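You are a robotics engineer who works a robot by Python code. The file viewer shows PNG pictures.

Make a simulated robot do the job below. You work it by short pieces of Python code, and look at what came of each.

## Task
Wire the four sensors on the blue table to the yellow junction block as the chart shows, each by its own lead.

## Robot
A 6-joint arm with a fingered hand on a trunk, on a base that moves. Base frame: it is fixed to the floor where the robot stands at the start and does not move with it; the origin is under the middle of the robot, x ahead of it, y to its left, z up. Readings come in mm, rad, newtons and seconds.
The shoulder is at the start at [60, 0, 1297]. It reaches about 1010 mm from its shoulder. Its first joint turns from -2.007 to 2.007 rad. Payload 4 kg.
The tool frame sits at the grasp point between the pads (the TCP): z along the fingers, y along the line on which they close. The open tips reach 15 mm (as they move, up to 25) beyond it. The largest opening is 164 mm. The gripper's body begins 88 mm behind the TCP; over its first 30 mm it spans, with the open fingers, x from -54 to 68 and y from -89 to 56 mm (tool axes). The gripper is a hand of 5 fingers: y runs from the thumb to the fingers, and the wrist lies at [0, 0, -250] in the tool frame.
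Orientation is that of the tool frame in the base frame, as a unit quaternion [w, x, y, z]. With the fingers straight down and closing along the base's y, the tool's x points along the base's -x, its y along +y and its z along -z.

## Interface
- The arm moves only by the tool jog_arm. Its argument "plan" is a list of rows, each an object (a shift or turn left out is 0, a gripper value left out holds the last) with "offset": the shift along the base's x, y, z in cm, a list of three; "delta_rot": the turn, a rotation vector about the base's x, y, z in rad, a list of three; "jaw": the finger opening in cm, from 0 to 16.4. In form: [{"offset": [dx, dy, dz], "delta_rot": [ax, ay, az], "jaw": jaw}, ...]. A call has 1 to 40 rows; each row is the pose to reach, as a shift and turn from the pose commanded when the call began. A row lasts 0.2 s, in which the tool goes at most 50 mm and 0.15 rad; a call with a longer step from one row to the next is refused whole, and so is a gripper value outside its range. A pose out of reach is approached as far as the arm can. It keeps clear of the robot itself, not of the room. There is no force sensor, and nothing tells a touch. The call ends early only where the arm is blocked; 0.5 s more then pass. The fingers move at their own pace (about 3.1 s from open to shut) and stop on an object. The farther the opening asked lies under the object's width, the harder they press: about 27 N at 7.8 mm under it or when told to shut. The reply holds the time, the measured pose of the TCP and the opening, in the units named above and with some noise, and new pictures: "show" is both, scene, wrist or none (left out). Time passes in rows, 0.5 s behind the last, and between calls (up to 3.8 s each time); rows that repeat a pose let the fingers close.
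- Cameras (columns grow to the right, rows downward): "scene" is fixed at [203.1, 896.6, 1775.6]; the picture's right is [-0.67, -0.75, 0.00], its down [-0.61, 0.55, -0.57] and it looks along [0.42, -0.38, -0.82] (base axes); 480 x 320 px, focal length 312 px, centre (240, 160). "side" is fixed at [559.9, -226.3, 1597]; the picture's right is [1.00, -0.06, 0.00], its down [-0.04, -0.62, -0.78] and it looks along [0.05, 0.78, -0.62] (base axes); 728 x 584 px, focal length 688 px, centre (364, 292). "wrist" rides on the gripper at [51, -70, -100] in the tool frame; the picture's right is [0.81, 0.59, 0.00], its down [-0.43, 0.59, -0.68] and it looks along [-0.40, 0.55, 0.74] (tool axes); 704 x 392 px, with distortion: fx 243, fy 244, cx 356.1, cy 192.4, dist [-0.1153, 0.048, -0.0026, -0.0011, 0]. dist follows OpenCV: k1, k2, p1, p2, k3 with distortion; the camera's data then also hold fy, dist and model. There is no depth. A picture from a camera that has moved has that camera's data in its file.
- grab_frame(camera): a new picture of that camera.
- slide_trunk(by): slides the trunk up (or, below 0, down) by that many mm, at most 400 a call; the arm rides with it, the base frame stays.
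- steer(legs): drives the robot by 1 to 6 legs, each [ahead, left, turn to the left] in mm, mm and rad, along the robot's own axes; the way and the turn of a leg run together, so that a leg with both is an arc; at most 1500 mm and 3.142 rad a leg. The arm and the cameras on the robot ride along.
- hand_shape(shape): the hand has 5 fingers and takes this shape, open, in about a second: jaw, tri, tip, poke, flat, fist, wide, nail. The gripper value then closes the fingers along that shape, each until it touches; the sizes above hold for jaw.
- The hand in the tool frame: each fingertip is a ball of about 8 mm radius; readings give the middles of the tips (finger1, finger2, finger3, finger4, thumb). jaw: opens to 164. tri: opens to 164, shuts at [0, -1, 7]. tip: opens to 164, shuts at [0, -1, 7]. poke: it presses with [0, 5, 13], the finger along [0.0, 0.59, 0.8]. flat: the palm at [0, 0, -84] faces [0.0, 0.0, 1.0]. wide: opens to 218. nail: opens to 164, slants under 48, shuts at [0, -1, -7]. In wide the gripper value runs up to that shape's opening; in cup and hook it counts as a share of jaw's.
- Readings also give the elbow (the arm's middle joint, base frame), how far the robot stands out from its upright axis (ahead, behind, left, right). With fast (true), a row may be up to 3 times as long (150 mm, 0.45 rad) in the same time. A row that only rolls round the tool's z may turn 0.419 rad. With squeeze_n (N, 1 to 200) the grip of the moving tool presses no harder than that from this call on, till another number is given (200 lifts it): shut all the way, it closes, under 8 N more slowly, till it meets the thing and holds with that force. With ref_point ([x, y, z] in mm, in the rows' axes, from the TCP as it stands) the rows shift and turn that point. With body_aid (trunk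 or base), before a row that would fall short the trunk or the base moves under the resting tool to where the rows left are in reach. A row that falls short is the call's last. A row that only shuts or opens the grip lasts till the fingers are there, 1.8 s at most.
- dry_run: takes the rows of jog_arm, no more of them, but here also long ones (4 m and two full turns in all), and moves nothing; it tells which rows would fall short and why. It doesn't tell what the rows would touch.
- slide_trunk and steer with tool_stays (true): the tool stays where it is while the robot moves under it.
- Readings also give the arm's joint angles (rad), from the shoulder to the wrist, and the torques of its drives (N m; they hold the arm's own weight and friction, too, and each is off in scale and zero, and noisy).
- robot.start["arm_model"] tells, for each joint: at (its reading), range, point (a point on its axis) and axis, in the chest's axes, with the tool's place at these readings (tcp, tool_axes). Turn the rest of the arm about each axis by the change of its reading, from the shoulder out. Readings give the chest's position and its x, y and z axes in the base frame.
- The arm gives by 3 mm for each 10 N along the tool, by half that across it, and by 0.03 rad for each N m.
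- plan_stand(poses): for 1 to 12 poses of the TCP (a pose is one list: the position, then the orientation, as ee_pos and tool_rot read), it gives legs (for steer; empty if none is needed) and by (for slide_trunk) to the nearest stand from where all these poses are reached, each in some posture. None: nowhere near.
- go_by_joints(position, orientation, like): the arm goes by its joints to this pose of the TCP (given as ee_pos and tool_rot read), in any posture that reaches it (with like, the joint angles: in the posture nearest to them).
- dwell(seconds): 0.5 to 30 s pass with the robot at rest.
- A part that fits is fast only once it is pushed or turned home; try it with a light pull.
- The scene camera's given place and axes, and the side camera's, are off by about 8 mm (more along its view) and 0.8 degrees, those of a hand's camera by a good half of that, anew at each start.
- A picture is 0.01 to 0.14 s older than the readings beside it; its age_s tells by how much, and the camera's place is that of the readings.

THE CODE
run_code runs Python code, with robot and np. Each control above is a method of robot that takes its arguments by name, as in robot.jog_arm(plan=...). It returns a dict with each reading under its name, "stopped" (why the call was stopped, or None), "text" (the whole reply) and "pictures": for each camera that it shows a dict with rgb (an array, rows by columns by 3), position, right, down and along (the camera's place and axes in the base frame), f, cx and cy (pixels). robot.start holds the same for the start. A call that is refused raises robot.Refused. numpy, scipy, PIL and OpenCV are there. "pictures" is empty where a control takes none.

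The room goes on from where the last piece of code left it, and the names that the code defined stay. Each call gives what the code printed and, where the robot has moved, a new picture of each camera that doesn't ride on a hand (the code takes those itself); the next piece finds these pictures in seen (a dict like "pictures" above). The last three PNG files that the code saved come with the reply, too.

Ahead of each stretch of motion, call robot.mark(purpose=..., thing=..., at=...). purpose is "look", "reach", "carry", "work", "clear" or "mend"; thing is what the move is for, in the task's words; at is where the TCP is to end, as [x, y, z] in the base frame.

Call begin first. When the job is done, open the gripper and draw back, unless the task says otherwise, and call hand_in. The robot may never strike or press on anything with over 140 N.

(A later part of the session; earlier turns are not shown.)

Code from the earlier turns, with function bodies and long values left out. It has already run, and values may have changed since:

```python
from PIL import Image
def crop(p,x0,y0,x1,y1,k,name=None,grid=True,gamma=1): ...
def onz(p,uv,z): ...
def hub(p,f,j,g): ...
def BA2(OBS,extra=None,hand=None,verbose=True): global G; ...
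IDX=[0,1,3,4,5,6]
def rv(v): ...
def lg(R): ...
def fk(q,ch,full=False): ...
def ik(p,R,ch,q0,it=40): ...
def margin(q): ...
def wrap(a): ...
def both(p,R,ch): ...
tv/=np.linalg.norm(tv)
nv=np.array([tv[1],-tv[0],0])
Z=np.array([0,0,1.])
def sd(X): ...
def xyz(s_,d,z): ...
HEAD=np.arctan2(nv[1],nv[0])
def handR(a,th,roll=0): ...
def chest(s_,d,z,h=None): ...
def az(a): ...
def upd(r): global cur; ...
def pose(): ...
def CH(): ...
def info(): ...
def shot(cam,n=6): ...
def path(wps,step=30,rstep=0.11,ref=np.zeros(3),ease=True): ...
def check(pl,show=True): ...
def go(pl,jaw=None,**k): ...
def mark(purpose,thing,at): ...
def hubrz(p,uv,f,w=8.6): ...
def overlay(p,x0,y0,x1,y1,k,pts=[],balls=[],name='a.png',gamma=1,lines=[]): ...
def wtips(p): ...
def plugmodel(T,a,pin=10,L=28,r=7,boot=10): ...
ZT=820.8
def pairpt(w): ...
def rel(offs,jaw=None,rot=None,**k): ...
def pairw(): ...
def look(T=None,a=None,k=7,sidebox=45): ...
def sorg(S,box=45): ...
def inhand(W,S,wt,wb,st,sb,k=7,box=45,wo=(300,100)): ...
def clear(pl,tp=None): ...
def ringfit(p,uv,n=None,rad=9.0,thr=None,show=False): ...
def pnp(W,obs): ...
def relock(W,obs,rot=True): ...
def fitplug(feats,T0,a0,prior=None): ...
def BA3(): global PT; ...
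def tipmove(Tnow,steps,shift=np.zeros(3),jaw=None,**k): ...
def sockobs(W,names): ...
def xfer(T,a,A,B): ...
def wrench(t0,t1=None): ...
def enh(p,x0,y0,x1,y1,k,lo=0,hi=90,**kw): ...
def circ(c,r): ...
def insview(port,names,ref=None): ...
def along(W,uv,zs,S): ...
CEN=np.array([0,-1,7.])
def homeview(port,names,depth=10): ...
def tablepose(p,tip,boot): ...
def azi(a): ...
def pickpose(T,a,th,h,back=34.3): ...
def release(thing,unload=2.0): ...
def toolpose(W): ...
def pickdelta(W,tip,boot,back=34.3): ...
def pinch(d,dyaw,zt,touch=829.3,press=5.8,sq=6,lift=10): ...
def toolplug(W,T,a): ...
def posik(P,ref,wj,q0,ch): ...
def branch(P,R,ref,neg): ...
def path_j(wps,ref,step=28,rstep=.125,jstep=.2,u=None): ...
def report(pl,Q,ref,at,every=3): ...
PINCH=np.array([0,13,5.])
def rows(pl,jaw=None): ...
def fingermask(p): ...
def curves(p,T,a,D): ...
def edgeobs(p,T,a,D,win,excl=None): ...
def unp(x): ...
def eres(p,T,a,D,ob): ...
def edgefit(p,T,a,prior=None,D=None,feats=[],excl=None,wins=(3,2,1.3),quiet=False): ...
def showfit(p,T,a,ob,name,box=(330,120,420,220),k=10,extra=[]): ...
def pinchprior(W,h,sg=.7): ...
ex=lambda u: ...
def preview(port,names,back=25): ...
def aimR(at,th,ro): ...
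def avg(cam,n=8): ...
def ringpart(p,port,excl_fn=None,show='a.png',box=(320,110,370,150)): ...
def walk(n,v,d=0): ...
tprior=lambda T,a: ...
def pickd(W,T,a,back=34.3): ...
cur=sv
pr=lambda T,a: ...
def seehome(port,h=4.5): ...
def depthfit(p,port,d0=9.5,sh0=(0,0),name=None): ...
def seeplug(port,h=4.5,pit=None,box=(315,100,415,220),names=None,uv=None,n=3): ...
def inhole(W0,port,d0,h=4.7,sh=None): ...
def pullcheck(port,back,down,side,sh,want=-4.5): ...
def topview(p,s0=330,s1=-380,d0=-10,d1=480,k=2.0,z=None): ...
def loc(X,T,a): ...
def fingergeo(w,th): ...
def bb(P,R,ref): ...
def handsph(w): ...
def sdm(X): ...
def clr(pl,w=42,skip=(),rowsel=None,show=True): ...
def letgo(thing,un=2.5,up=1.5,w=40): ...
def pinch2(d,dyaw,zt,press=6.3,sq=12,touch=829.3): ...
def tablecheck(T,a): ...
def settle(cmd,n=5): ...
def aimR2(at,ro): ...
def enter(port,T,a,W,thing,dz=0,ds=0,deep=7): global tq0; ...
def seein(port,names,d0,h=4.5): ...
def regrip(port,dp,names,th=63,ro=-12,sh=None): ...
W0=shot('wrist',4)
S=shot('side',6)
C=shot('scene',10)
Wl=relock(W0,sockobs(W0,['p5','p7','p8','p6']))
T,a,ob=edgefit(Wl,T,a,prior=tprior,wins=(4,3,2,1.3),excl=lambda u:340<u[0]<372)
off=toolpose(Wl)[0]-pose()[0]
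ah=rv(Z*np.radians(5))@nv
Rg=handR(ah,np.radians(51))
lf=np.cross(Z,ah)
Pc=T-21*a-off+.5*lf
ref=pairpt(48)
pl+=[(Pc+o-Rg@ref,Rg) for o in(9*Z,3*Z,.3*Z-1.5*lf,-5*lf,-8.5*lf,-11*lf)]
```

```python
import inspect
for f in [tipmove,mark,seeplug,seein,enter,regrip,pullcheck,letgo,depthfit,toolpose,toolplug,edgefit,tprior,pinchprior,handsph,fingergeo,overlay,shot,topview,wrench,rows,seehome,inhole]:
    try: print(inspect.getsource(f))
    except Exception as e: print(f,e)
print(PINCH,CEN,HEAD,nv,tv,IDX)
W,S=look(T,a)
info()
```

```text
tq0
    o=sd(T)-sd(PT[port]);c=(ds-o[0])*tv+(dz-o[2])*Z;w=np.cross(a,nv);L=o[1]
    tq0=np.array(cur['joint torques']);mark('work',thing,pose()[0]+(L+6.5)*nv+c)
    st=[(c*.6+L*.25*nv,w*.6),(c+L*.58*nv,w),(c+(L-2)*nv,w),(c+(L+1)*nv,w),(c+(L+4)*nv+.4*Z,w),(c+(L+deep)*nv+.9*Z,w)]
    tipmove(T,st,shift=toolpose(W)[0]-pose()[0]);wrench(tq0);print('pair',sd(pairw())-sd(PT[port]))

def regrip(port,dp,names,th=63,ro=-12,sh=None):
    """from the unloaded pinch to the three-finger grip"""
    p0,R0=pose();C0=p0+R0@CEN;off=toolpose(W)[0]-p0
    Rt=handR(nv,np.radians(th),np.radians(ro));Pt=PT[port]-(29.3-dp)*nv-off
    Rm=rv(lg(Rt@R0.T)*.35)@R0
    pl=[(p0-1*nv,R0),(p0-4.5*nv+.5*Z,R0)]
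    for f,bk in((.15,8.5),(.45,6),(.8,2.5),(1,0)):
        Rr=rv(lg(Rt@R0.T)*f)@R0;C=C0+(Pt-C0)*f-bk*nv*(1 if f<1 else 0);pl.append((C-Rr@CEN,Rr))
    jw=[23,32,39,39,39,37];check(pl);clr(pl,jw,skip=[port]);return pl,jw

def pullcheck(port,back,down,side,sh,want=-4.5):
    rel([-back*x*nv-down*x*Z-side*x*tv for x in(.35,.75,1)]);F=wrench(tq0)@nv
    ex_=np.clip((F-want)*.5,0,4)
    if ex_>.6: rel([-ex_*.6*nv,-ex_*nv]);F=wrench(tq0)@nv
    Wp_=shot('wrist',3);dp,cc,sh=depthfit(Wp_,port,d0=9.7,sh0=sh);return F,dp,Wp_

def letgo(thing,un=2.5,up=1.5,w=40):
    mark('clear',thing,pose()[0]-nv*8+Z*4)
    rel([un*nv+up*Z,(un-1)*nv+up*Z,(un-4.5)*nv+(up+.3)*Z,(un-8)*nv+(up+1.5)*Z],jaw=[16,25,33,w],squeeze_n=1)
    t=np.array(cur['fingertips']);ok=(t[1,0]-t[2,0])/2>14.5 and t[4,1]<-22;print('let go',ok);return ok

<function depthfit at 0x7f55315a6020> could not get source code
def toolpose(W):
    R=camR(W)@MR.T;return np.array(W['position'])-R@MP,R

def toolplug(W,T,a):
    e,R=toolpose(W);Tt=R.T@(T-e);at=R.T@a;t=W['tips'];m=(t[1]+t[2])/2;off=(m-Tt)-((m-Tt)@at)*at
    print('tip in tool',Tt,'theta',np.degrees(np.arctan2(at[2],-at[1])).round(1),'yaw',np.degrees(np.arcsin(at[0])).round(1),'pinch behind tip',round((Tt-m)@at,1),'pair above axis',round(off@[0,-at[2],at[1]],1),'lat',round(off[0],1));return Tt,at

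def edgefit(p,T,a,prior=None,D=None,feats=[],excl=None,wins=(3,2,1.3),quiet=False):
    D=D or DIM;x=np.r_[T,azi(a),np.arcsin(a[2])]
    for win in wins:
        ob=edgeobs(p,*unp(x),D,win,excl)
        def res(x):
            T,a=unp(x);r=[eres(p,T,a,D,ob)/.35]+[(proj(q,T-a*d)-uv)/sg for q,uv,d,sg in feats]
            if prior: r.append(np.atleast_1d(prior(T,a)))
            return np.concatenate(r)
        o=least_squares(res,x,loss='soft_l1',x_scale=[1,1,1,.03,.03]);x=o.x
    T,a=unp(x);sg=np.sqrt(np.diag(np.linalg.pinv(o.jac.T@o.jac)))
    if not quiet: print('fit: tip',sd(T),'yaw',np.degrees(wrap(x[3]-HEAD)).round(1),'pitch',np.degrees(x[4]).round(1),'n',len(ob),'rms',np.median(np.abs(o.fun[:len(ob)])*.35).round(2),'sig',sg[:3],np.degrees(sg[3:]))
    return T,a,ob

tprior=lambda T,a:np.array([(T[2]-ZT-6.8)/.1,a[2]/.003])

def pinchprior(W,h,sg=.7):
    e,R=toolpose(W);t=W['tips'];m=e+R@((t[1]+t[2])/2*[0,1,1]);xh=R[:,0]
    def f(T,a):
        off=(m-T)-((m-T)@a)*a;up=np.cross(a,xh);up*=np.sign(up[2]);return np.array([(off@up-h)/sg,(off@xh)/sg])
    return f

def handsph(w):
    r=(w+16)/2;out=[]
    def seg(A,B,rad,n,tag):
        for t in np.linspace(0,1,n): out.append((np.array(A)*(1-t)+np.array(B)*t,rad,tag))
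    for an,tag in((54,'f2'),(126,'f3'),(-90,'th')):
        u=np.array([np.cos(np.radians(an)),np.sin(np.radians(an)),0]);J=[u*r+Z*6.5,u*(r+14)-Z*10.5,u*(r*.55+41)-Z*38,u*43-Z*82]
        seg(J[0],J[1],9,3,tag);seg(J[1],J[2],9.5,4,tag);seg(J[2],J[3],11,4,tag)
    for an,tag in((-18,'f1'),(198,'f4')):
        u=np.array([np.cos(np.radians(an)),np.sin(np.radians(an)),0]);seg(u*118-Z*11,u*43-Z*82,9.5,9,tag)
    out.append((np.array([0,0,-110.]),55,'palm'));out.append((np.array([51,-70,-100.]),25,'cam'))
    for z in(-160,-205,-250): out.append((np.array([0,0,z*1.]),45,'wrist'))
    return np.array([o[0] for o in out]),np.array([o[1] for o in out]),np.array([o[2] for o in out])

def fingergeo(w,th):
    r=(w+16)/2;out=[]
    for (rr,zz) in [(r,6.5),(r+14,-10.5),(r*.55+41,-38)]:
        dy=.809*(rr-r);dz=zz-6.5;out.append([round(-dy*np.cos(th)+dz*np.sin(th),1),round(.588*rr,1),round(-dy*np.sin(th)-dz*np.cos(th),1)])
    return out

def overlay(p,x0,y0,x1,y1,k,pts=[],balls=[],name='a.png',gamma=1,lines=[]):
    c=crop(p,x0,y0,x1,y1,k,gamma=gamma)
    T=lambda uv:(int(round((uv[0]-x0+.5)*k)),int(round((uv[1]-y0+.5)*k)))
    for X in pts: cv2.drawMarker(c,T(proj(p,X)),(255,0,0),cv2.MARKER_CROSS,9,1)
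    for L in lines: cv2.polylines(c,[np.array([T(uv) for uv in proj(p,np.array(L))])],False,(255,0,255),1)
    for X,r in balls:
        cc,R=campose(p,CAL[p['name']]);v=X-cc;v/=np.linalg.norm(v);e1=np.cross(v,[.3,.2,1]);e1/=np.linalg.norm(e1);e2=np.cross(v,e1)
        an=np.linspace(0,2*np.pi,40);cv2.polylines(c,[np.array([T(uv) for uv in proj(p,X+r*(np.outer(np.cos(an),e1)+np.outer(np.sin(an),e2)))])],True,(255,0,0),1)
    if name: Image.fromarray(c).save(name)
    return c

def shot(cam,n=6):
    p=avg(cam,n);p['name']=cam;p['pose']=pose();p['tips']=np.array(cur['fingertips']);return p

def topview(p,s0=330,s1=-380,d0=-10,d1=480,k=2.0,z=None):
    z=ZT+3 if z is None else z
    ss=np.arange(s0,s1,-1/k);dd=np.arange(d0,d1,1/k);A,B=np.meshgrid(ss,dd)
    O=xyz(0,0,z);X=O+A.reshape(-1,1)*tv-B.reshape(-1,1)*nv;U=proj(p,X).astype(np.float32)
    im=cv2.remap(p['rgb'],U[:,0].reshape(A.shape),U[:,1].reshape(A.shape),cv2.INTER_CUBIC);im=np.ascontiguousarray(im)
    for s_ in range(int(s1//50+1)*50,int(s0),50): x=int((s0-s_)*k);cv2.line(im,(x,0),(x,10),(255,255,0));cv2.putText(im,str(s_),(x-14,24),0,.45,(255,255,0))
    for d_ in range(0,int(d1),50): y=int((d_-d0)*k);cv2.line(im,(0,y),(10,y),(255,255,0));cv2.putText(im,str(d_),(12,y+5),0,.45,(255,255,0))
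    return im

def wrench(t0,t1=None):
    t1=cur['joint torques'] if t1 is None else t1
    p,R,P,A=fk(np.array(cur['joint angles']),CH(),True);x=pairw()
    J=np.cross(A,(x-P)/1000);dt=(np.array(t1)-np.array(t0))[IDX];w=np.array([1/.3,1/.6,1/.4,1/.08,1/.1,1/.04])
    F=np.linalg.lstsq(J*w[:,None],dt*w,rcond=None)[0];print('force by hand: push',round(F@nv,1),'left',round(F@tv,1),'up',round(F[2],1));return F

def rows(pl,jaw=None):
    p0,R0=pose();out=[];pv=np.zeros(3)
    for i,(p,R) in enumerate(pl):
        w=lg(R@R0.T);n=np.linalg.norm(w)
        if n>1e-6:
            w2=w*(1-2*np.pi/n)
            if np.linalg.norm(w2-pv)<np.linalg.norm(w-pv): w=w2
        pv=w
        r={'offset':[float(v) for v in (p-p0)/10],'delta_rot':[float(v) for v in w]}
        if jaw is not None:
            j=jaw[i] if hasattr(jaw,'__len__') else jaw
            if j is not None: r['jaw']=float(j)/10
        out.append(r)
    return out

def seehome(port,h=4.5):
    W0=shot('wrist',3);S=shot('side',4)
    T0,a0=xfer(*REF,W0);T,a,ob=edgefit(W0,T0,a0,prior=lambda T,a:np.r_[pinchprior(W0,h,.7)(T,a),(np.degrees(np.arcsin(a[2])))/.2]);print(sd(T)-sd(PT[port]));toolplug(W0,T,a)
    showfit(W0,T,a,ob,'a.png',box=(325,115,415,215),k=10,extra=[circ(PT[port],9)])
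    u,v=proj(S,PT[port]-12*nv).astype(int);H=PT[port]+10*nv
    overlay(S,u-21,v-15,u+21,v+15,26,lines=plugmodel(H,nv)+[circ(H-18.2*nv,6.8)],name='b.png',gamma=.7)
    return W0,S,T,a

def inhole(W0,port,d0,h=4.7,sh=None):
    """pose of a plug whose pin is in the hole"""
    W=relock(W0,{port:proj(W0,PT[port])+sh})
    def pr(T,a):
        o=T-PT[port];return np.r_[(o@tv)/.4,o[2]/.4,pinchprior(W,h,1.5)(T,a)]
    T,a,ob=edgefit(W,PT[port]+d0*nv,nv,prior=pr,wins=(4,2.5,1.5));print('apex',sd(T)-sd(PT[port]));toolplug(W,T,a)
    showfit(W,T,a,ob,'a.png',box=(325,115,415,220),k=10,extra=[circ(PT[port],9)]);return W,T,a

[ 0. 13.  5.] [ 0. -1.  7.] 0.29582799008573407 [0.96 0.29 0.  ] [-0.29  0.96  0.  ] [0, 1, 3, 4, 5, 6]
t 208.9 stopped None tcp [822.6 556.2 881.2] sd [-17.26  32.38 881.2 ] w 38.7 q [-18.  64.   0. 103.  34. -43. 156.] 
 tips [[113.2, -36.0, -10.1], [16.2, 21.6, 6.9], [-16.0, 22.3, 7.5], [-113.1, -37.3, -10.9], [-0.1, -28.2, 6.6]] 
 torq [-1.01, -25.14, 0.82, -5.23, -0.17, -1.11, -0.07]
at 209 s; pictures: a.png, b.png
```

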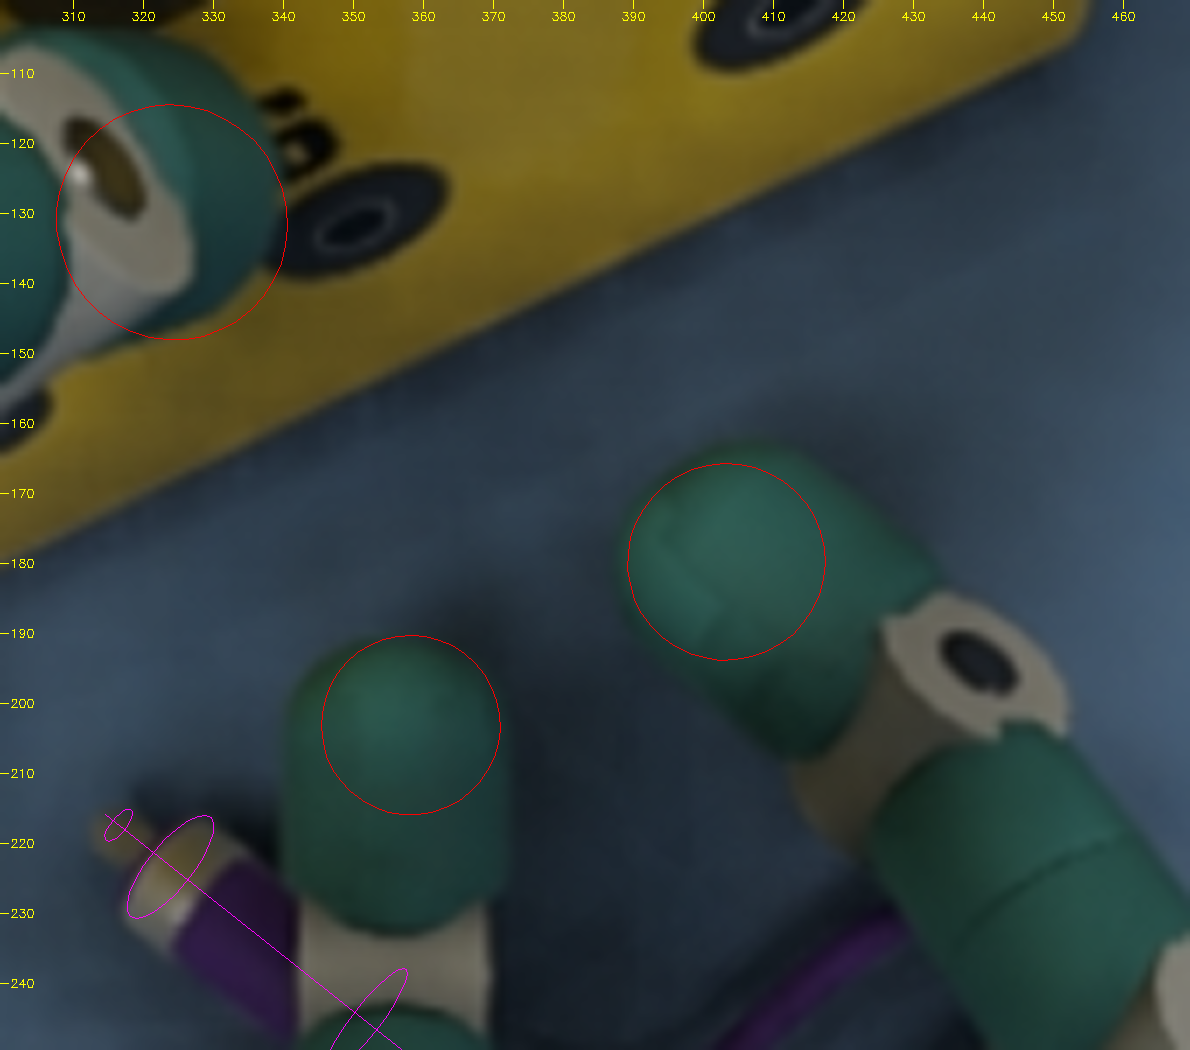

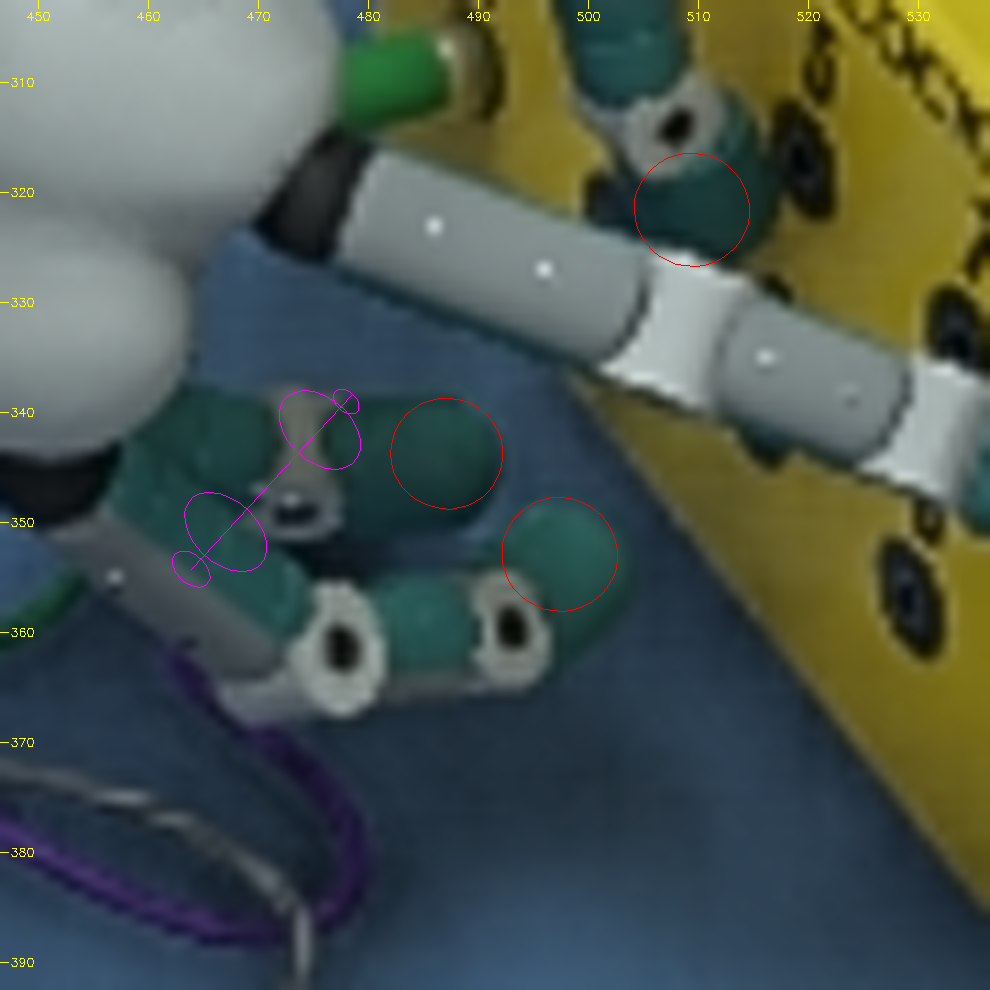

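```python
print(CH())
print({k:cur[k] for k in cur if k not in('pictures','text')})
Pp=xyz(16,58,829)
for ro in(0,-4,-8):
  for yw in(15,5,0,-5,-10,-15,-20):
    aa=rv(Z*np.radians(yw))@nv
    print(ro,yw,bb(Pp,handR(aa,np.radians(50),np.radians(ro)),pairpt(20)))
```

```text
(array([ 191. ,  246.1, 1296. ]), array([[ 0.96, -0.29,  0.  ],
       [ 0.29,  0.96,  0.  ],
       [-0.  , -0.  ,  1.  ]]))
{'stopped': None, 'time_s': 208.9, 'ee_pos': [822.6, 556.2, 881.2], 'tool_rot': [-0.297, 0.744, -0.494, 0.339], 'width': 38.7, 'shape': 'tri', 'fingertips': [[113.2, -36.0, -10.1], [16.2, 21.6, 6.9], [-16.0, 22.3, 7.5], [-113.1, -37.3, -10.9], [-0.1, -28.2, 6.6]], 'joint angles': [-0.316, 1.117, 0.0, 1.801, 0.586, -0.742, 2.724], 'joint torques': [-1.01, -25.14, 0.82, -5.23, -0.17, -1.11, -0.07], 'elbow': [517.2, 452.1, 1414.8], 'trunk travel left (down, up)': [-825.0, 165.0], 'robot x, y, heading': [186.6, 244.5, 0.298], 'stands out': [732.0, 341.0, 315.0, 308.0], 'chest position': [191.0, 246.1, 1296.0], 'chest axes': [[0.9556, 0.2947, -0.0019], [-0.2947, 0.9556, -0.0016], [0.0013, 0.002, 1.0]]}
0 15 [[-13, 67, 104, 178, 41, 0], [-13, 67, 104, -2, -41, -180]]
0 5 [[-17, 67, 104, -166, 41, -3], [-17, 67, 104, 14, -41, 177]]
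0 0 [[-19, 67, 103, -157, 41, -5], [-19, 67, 103, 23, -41, 175]]
0 -5 [[-21, 67, 102, -149, 41, -7], [-21, 67, 102, 31, -41, 173]]
0 -10 [[-23, 68, 100, -140, 41, -10], [-23, 68, 100, 40, -41, 170]]
0 -15 [[-24, 68, 98, -131, 41, -13], [-24, 68, 98, 49, -41, 167]]
0 -20 [[-26, 69, 96, -123, 41, -16], [-26, 69, 96, 57, -41, 164]]
-4 15 [[-14, 67, 104, -176, 41, -6], [-14, 67, 104, 4, -41, 174]]
-4 5 [[-19, 67, 103, -160, 41, -10], [-19, 67, 103, 20, -41, 170]]
-4 0 [[-21, 67, 102, -151, 41, -12], [-21, 67, 102, 29, -41, 168]]
-4 -5 [[-22, 68, 101, -143, 41, -14], [-22, 68, 101, 37, -41, 166]]
-4 -10 [[-24, 68, 99, -134, 41, -17], [-24, 68, 99, 46, -41, 163]]
-4 -15 [[-26, 69, 97, -125, 41, -20], [-26, 69, 97, 55, -41, 160]]
-4 -20 [[-27, 70, 95, -117, 41, -24], [-27, 70, 95, 63, -41, 156]]
-8 15 [[-16, 67, 104, -171, 42, -12], [-16, 67, 104, 9, -42, 168]]
-8 5 [[-20, 68, 102, -154, 41, -16], [-20, 68, 102, 26, -41, 164]]
-8 0 [[-22, 68, 101, -146, 41, -18], [-22, 68, 101, 34, -41, 162]]
-8 -5 [[-24, 68, 99, -137, 41, -21], [-24, 68, 99, 43, -41, 159]]
-8 -10 [[-25, 69, 98, -128, 41, -24], [-25, 69, 98, 52, -41, 156]]
-8 -15 [[-27, 69, 95, -119, 42, -28], [-27, 69, 95, 61, -42, 152]]
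-8 -20 [[-28, 70, 93, -111, 42, -31], [-28, 70, 93, 69, -42, 149]]
at 209 s; pictures: none, as the robot has not moved
```

```python
Image.fromarray(topview(W,s0=150,s1=-150,d0=-10,d1=230,k=3.5,z=ZT+3)).save('a.png')
Image.fromarray(topview(S,s0=380,s1=-380,d0=-10,d1=480,k=1.6,z=ZT+3)).save('b.png')
print(sd(T),np.degrees(wrap(azi(a)-HEAD)))
print(robot.start['arm_model'] if 0 else [ (j['range']) for j in robot.start['arm_model']['joints']] if 'joints' in robot.start['arm_model'] else robot.start['arm_model'])
```

```text
[ 36.73  28.91 827.61] 32.27129225638797
{'at': [-0.69639, 0.2042, 0.0, 2.12459, 0.0007, 0.81228, -0.87476], 'range': [[-1.95477, 1.95477], [-0.31416, 2.70526], [0.0, 0.0], [0.03491, 2.56563], [-2.86234, 2.86234], [-1.41372, 1.41372], [-3.00197, 3.00197]], 'point': [[59.1, -2.1, -99.6], [59.0, -2.3, 0.4], [75.4, 11.3, 104.0], [142.9, 67.4, 338.1], [235.6, 145.0, 277.7], [388.8, 273.4, 89.0], [388.9, 273.6, 19.0]], 'axis': [[0.0007, 0.0018, -1.0], [-0.6415, 0.7671, 0.0009], [0.0, 0.0, 0.0], [-0.6415, 0.7671, 0.0009], [0.5576, 0.4671, -0.6862], [-0.6412, 0.7674, 0.0014], [0.0009, 0.0025, -1.0]], 'slides': [False, False, False, False, False, False, False], 'tcp': [389.0, 274.0, -161.0], 'tool_axes': [[-1.0, 0.0, -0.0009], [0.0, 1.0, 0.0025], [0.0009, 0.0025, -1.0]]}
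at 209 s; pictures: a.png, b.png
```

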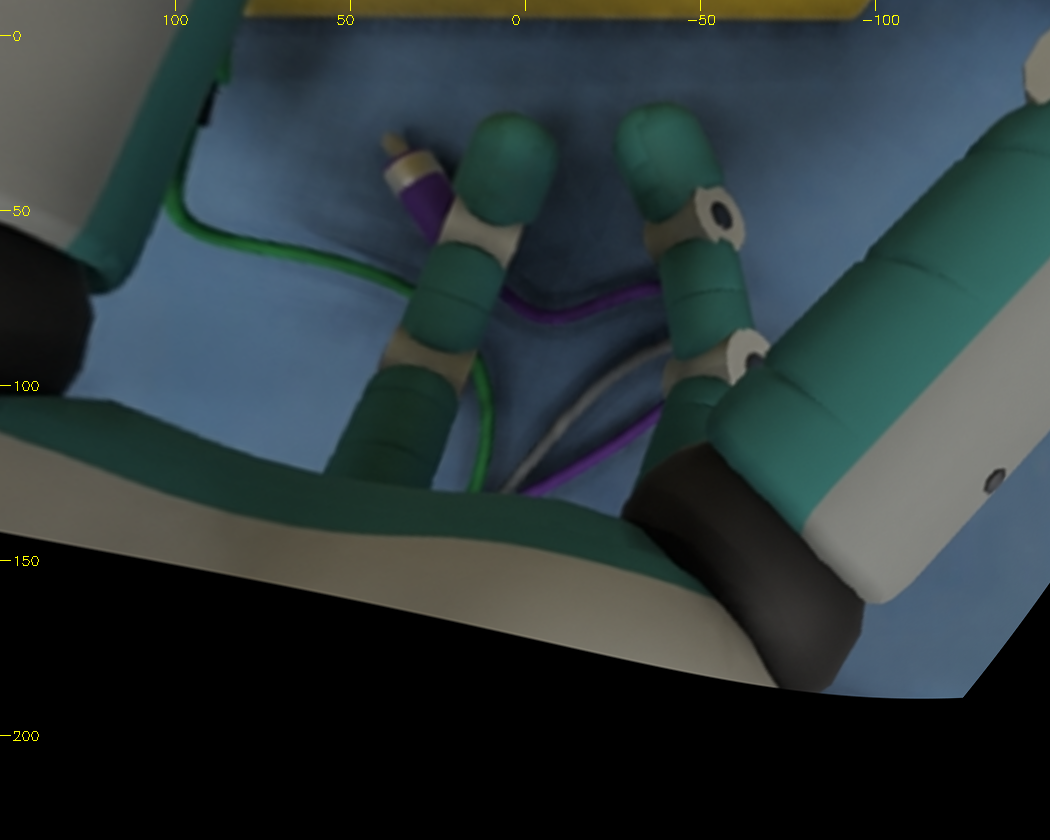

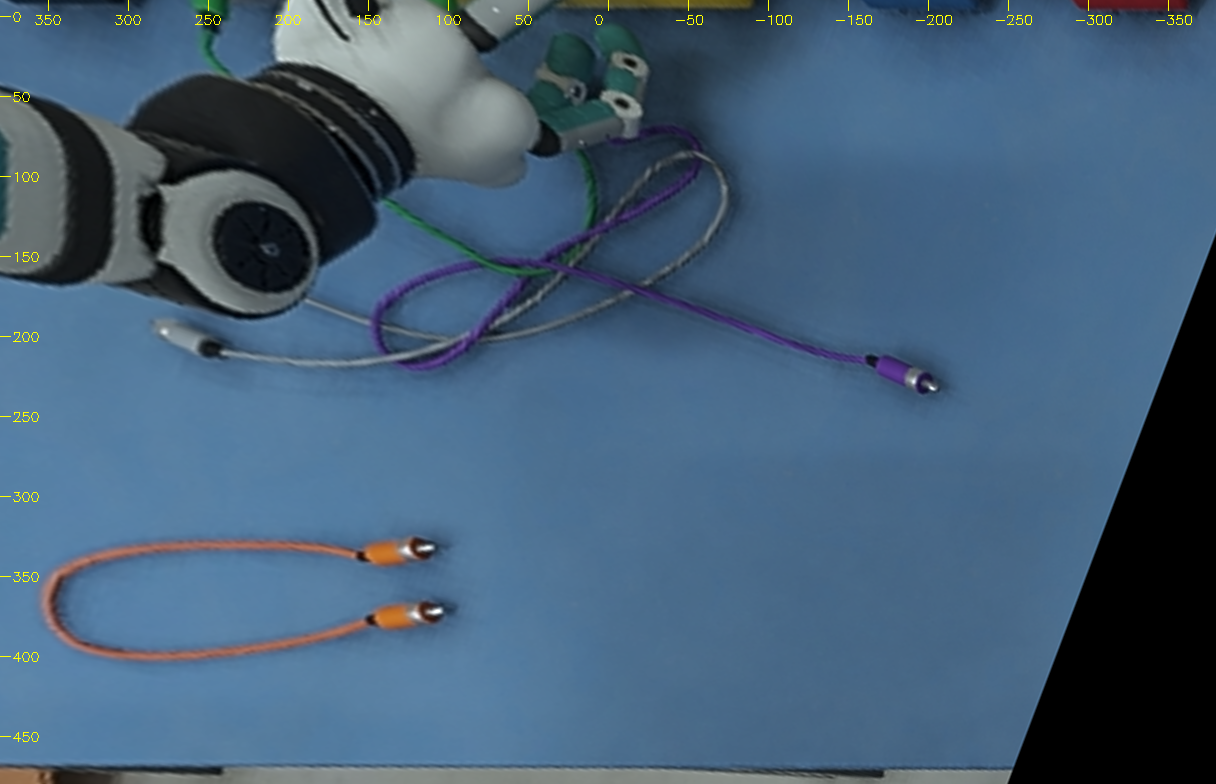

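```python
def hR(yw,th,ro): return handR(rv(Z*np.radians(yw))@nv,np.radians(th),np.radians(ro))
off=toolpose(Wl)[0]-Wl['pose'][0];print('off',off)
F=T-24.5*a;F[2]=833.2;F=F+0.5*tv
R1=hR(6,46,-6);R2=hR(-2,48,-4.5)
ref=pairpt(47)
wps=[(F+Z*21-2*nv-3*tv,R1),(F+Z*8,R1),(F,R1)]
pl=path(wps,step=14,rstep=.08,ref=ref)
E=F-16*tv-2.5*nv
for f in(.15,.4,.65,.87,1):
    R=rv(lg(R2@R1.T)*f)@R1;pl.append((F+(E-F)*f-R@ref,R))
m,Q=check(pl);clr(pl,47)
print([np.degrees(q[6]).round() for q in Q])
for p,R in pl: print(sd(p+R@ref).round(1),end=' ')
print(robot.dry_run(plan=rows(pl,47))['text'])
```

```text
off [ 1.14  0.62 -0.23]
rows 11 margin deg 8.2 err 0.0 max dq 0.06 min|j6| 32.0 end q [-20.  66.   0. 101.  34. -36. 164.] wrist min d,z 218.0 1023.0
clear: {'table': (1.5, 5, 'f3'), 'block': (1.1, 5, 'f1'), 'plug_p2': (16.8, 5, 'th')}
[np.float64(157.0), np.float64(158.0), np.float64(160.0), np.float64(162.0), np.float64(162.0), np.float64(163.0), np.float64(163.0), np.float64(163.0), np.float64(163.0), np.float64(164.0), np.float64(164.0)]
[-13.8  45.2 857.5] [  3.   49.7 857. ] [ 15.2  51.8 855.8] [ 21.9  51.3 853.3] [ 24.1  49.6 839. ] [ 24.1  49.6 833.2] [ 21.7  50.  833.2] [ 17.7  50.6 833.2] [ 13.7  51.2 833.2] [ 10.2  51.8 833.2] [  8.1  52.1 833.2] every row is in reach
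fingertips at the last pose, as now bent (base frame): [[852.0, 479.0, 898.0], [804.0, 561.0, 837.0], [795.0, 592.0, 834.0], [795.0, 696.0, 883.0], [831.0, 588.0, 873.0]]
at 209 s; pictures: scene, side
```

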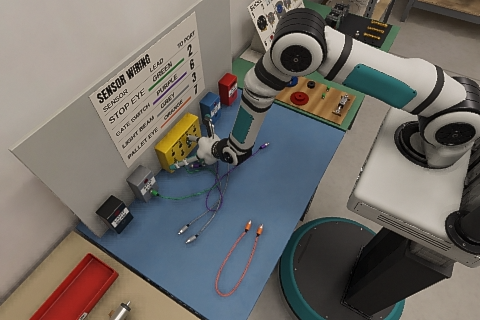

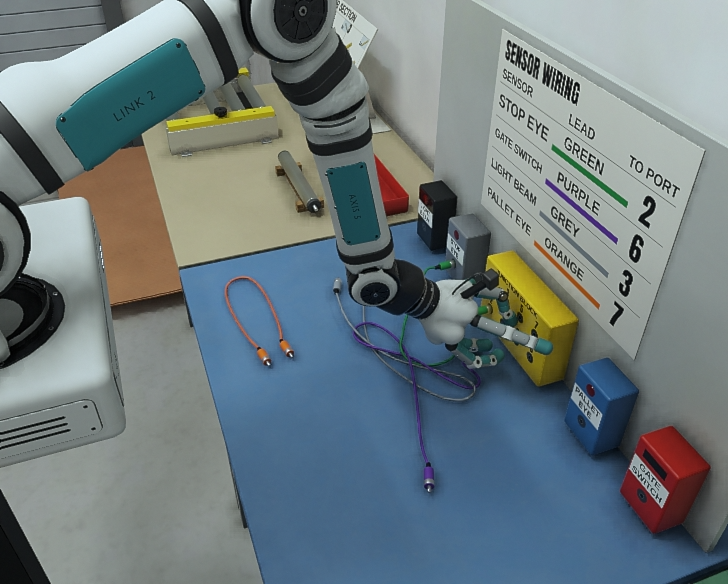

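```python
R1=hR(4,46,-5)
pl=path([(F+Z*21-1*nv-12*tv,R1),(F+Z*14,R1)],step=14,rstep=.08,ref=ref)
m,Q=check(pl);clr(pl,47)
mark('mend','purple lead plug for port 6',pl[-1][0])
go(pl,47)
W,S=look(T,a)
```

```text
rows 5 margin deg 8.9 err 0.0 max dq 0.07 min|j6| 32.0 end q [-20.  63.   0. 101.  29. -32. 163.] wrist min d,z 217.0 1034.0
clear: {'table': (15.8, 4, 'f3'), 'block': (3.0, 0, 'th'), 'plug_p2': (18.7, 4, 'f3')}
t 210.3 stopped None tcp [806.8 598.5 870.3] sd [ 27.81  35.16 870.3 ] w 45.9 q [-19.  63.   0. 101.  29. -32. 162.] 
 tips [[113.2, -36.0, -10.1], [18.5, 24.8, 7.7], [-18.3, 25.6, 7.7], [-113.1, -37.3, -10.9], [0.0, -30.8, 7.4]] 
 torq [-0.87, -26.04, 0.94, -5.35, -0.19, -0.98, -0.04]
 miss [1.31 1.2  0.34] [-0.17  0.07 -0.17]
at 210 s; pictures: scene, side, a.png, b.png
```

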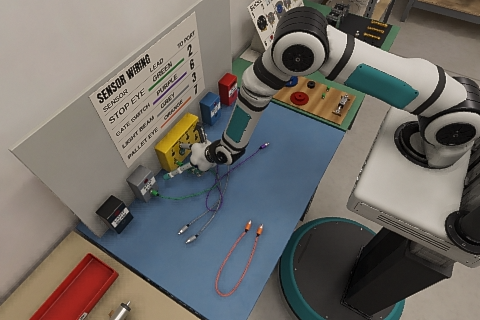

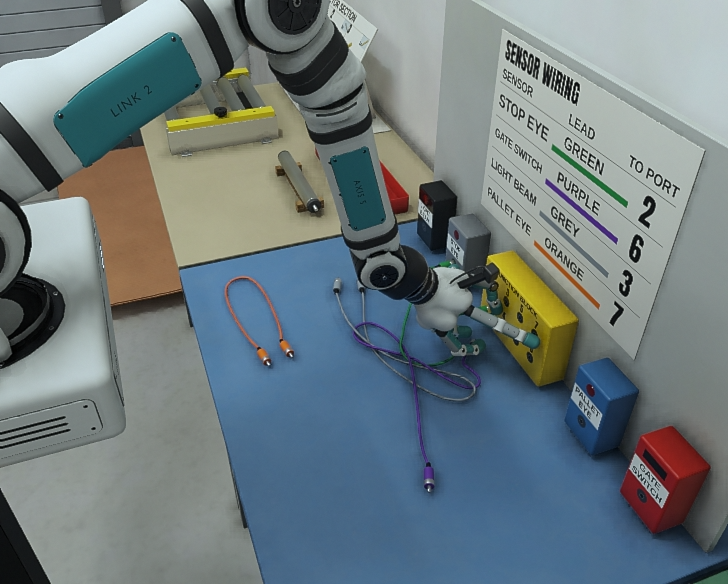

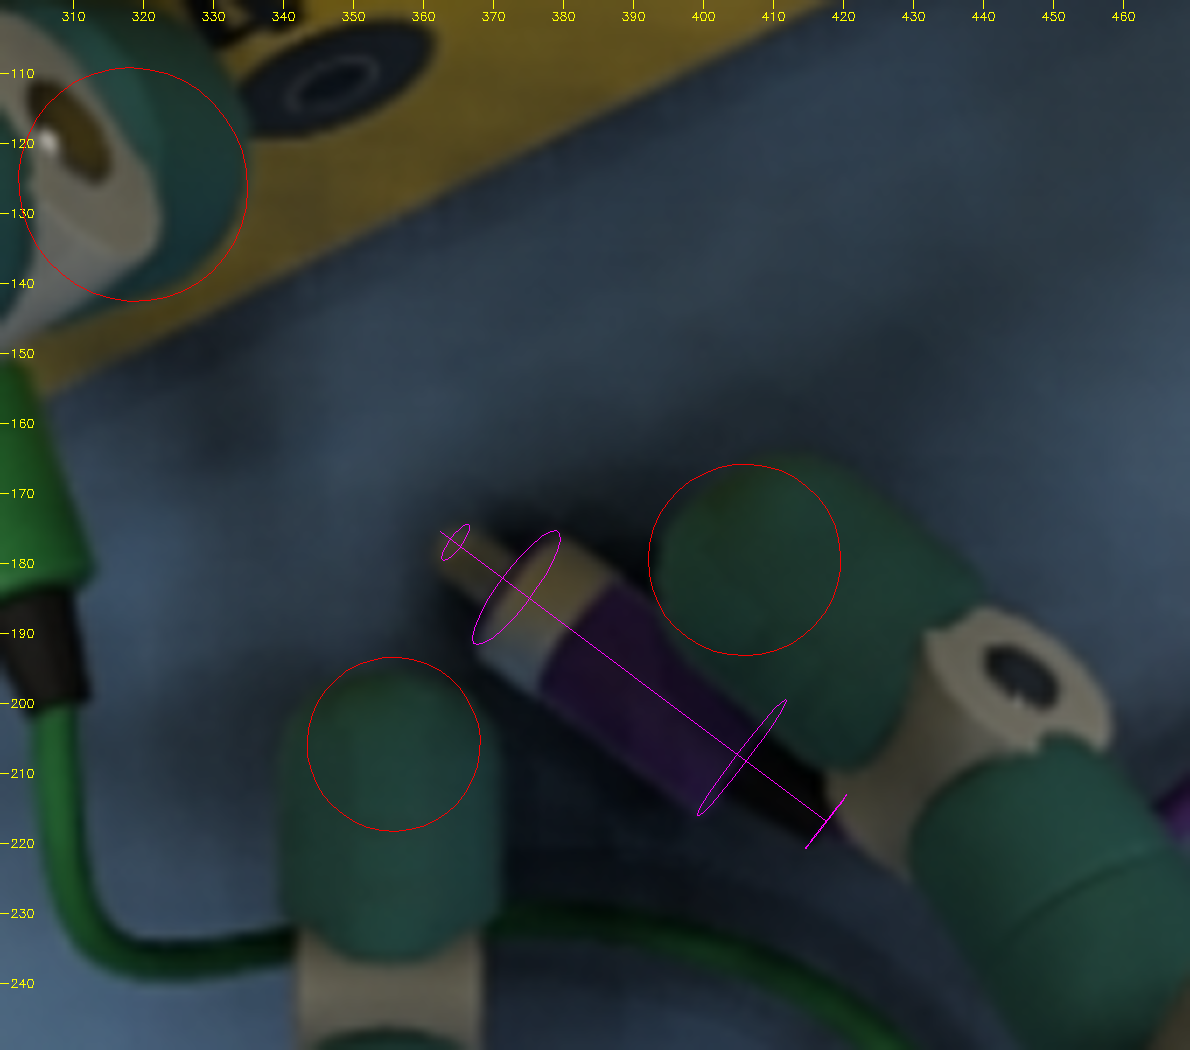

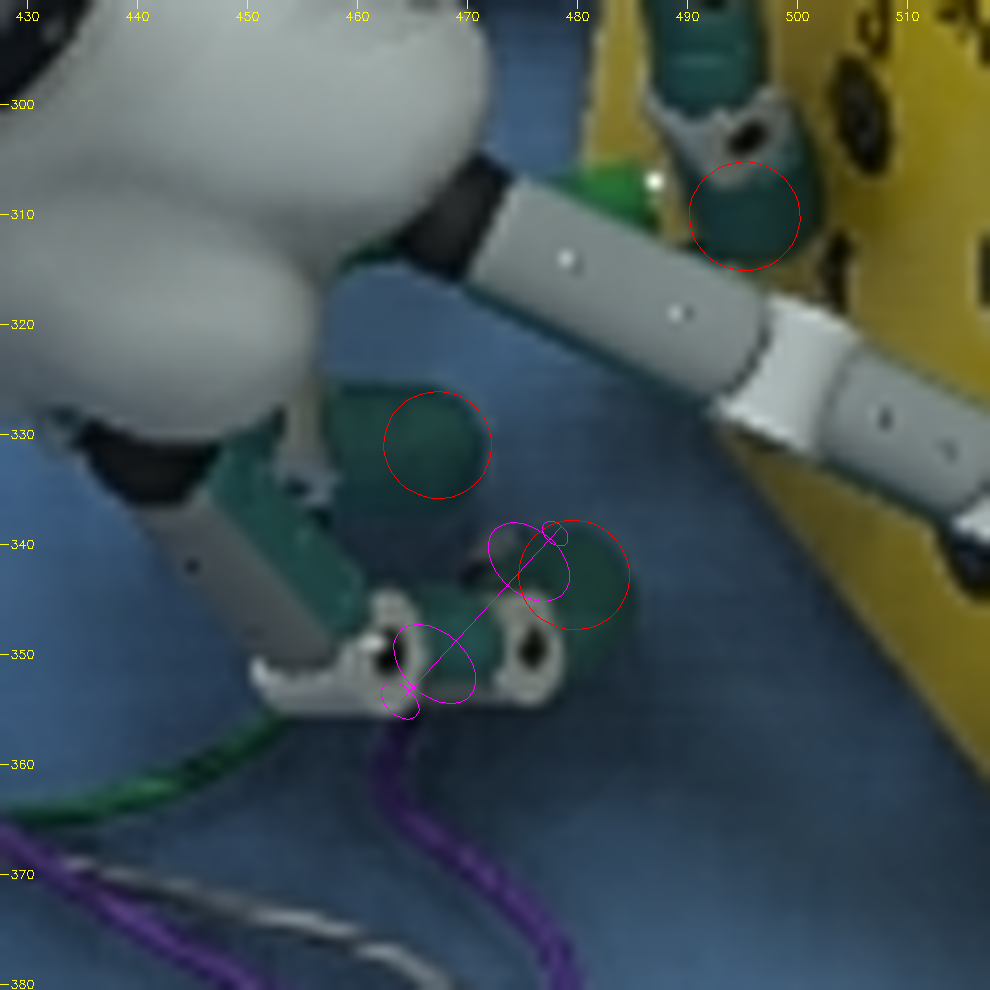

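```python
T,a,ob=edgefit(W,T,a,prior=tprior)
e,R=toolpose(W);Pn=e+R@ref;print(sd(Pn),sd(pairw()))
F=T-24.5*a;F[2]=832.8;F=F+0.7*tv
p0,R0=pose();dF=F-Pn;dF[2]=F[2]-(Pn[2]+(p0+R0@ref)[2])/2;print(dF@tv,dF@nv,dF[2])
R2=hR(-1,47,-3.5);w=lg(R2@R0.T)
dE=-15*tv-2.5*nv
steps=[(dF*[1,1,.35],w*0),(dF*[1,1,.8],w*0),(dF,w*0)]+[(dF+dE*f,w*f) for f in(.15,.4,.65,.87,1)]
mark('mend','purple lead plug for port 6',p0+dF+dE)
tq0=np.array(cur['joint torques'])
tipmove(p0+R0@ref,steps);wrench(tq0)
W,S=look(T,a)
```

```text
fit: tip [ 36.93  29.53 827.61] yaw 33.1 pitch 0.0 n 48 rms 0.24 sig [0.23 0.19 0.1 ] [0.48 0.17]
[ 24.1   48.19 849.35] [ 24.81  47.   846.95]
0.13837278005710485 -1.8660335145662004 -15.662217543459633
t 212.2 stopped None tcp [806.6 580.3 854.7] sd [ 10.46  40.66 854.7 ] w 46.1 q [-19.  65.   0. 101.  30. -35. 167.] 
 tips [[113.2, -36.0, -10.1], [18.5, 24.8, 7.7], [-19.5, 24.9, 5.8], [-113.1, -37.3, -10.9], [0.0, -30.8, 7.4]] 
 torq [-0.36, -23.78, 0.76, -4.12, -0.06, -0.73, -0.15]
force by hand: push -0.5 left -1.2 up -1.8
at 212 s; pictures: scene, side, a.png, b.png
```

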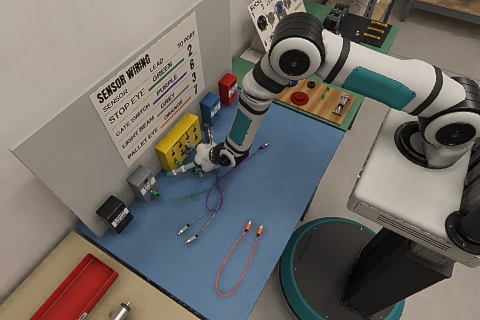

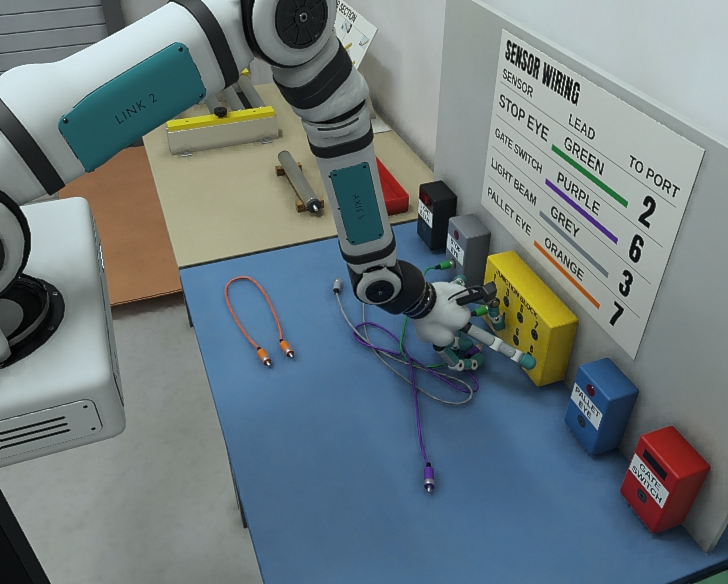

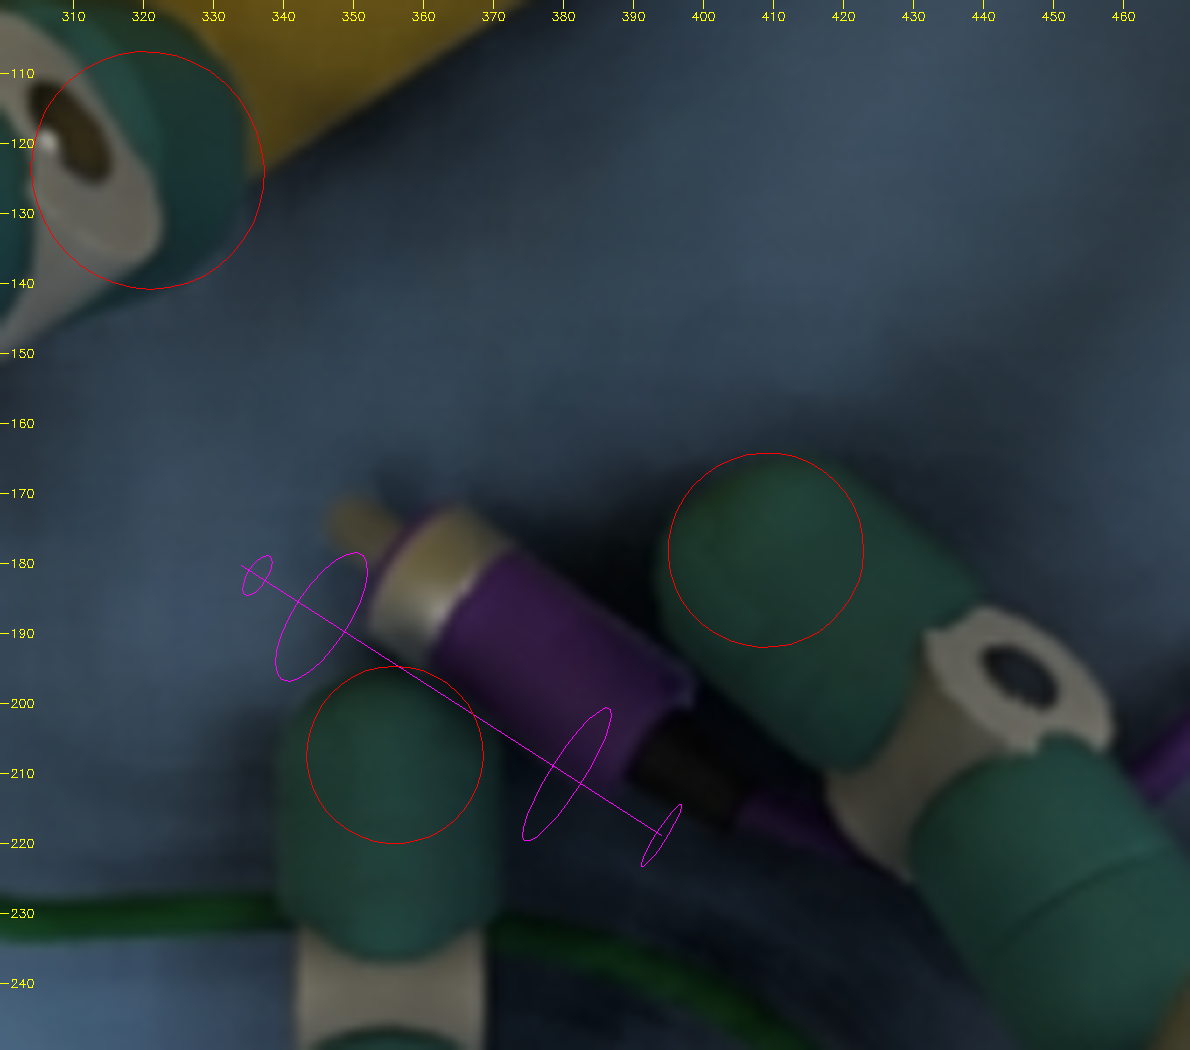

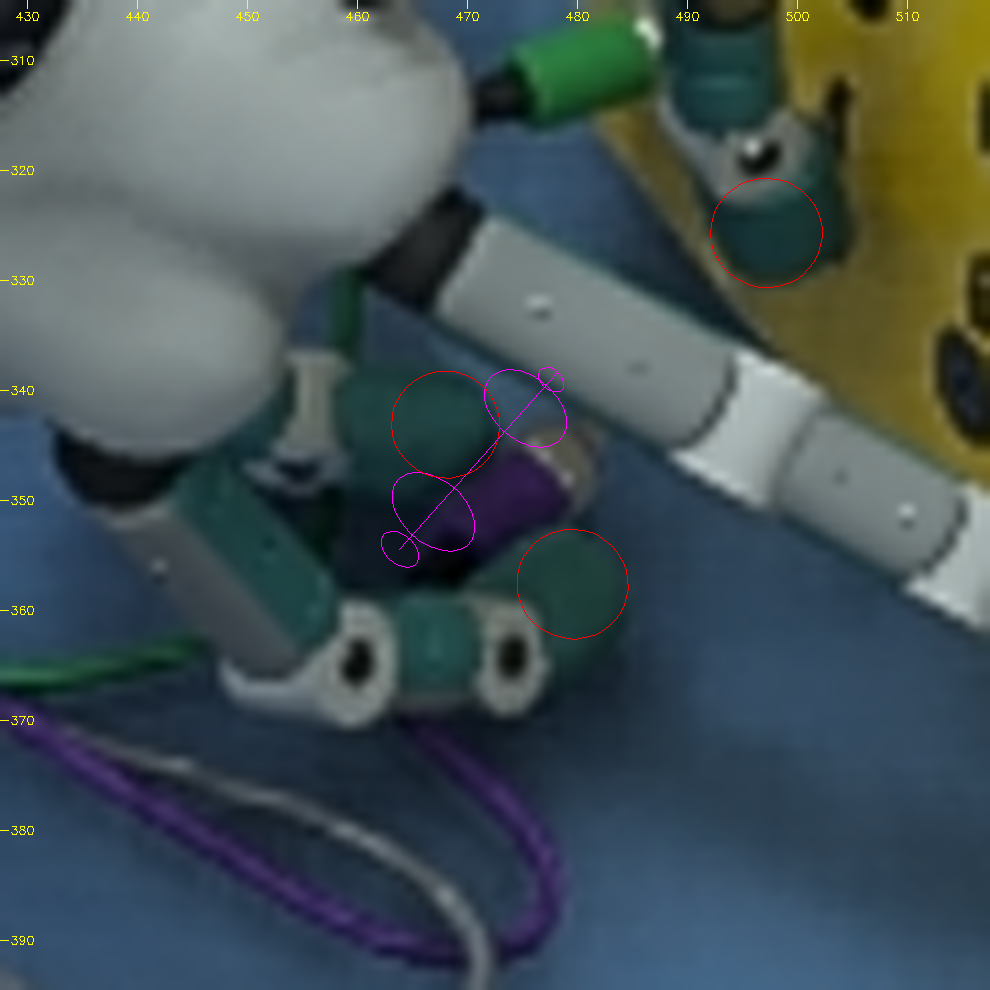

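```python
T,a=tablepose(W,(346.5,172.5),(406,214));T,a,ob=edgefit(W,T,a,prior=tprior)
e,R=toolpose(W);t=W['tips'];print([sd(e+R@x).round(1) for x in t])
f3=e+R@t[2];print('f3 behind tip',(T-f3)@a,'left',(f3-T)@np.cross(Z,a))
Image.fromarray(topview(W,s0=100,s1=-100,d0=-10,d1=160,k=5,z=ZT+5)).save('a.png')
```

```text
tip [ 26.47  29.04 827.8 ] len 47.2 az rel 30.1
fit: tip [ 26.17  29.   827.61] yaw 28.7 pitch 0.0 n 55 rms 0.3 sig [0.17 0.17 0.1 ] [0.38 0.17]
[array([-99.9,  25.3, 894.5]), array([ -7.8,  52.2, 833. ]), array([ 30.2,  53. , 832.2]), array([126.1,  20.9, 884. ]), array([ 12.1,  14.1, 872.8])]
f3 behind tip 19.112567050567844 left 15.045558700829208
at 212 s; pictures: a.png
```

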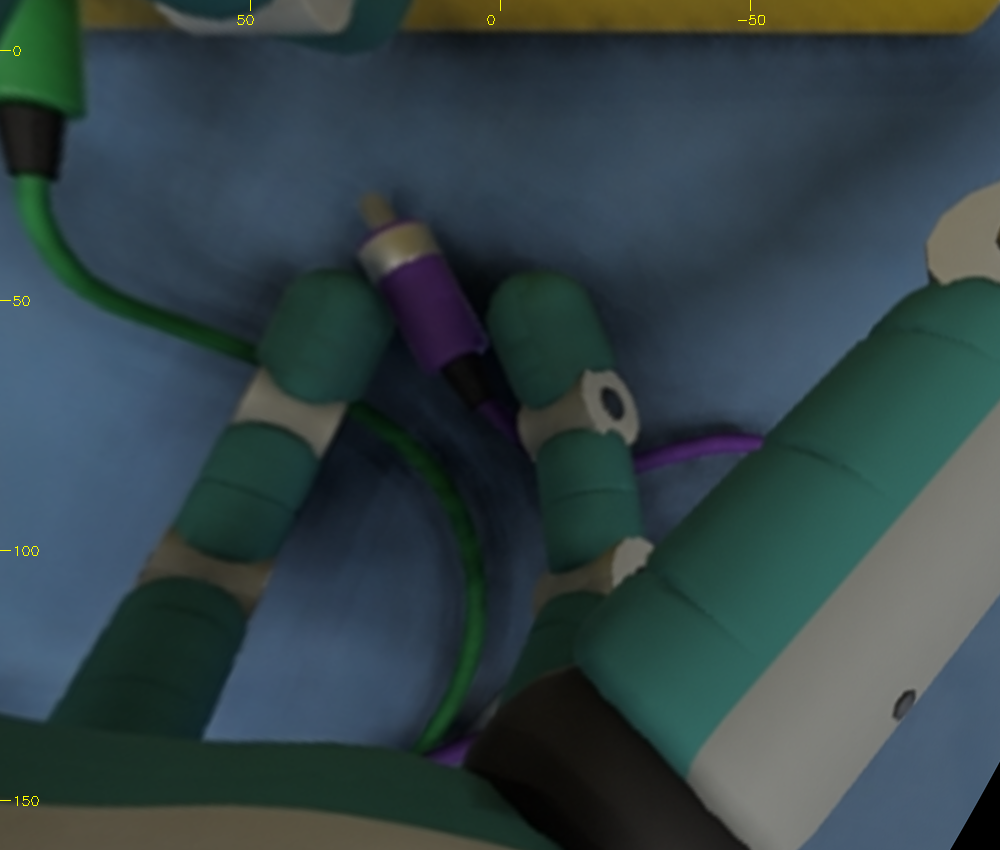

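```python
p0,R0=pose();R2=hR(-1,52.5,-5);w=lg(R2@R0.T)
P0=p0+R0@ref
an=np.radians([44,37,29,21,13,8]);L=[2,3.5,4,4,3.5,2.3];D=np.cumsum([l*(-tv*np.cos(x)+nv*np.sin(x)) for l,x in zip(L,an)],axis=0)
fr=[.15,.4,.65,.85,1,1]
pl=[(P0+d+Z*.4*f-rv(w*f)@R0@ref,rv(w*f)@R0) for d,f in zip(D,fr)]
m,Q=check(pl);clr(pl,46);print(D[-1]@tv,D[-1]@nv)
```

```text
rows 6 margin deg 4.8 err 0.0 max dq 0.03 min|j6| 36.0 end q [-18.  67.   0. 101.  27. -42. 167.] wrist min d,z 225.0 1008.0
clear: {'table': (1.0, 3, 'f3'), 'block': (4.2, 5, 'th'), 'plug_p2': (22.9, 5, 'f4')}
-17.154616205243148 7.9758064235283905
at 212 s; pictures: none, as the robot has not moved
```

```python
mark('mend','purple lead plug for port 6',pl[-1][0])
go(pl);wrench(tq0)
W,S=look(T,a)
```

```text
t 213.8 stopped None tcp [816.3 567.1 857.5] sd [ -5.    35.23 857.5 ] w 46.0 q [-18.  67.   0. 101.  27. -42. 167.] 
 tips [[113.2, -36.0, -10.1], [18.5, 24.8, 7.7], [-18.5, 25.1, 6.7], [-113.1, -37.3, -10.9], [0.0, -30.8, 7.4]] 
 torq [0.31, -22.86, 0.82, -3.73, 0.26, -0.76, -0.27]
 miss [-0.51  0.72  1.35] [ 0.3  -0.08 -0.2 ]
force by hand: push -1.7 left -2.8 up -0.9
at 214 s; pictures: scene, side, a.png, b.png
```

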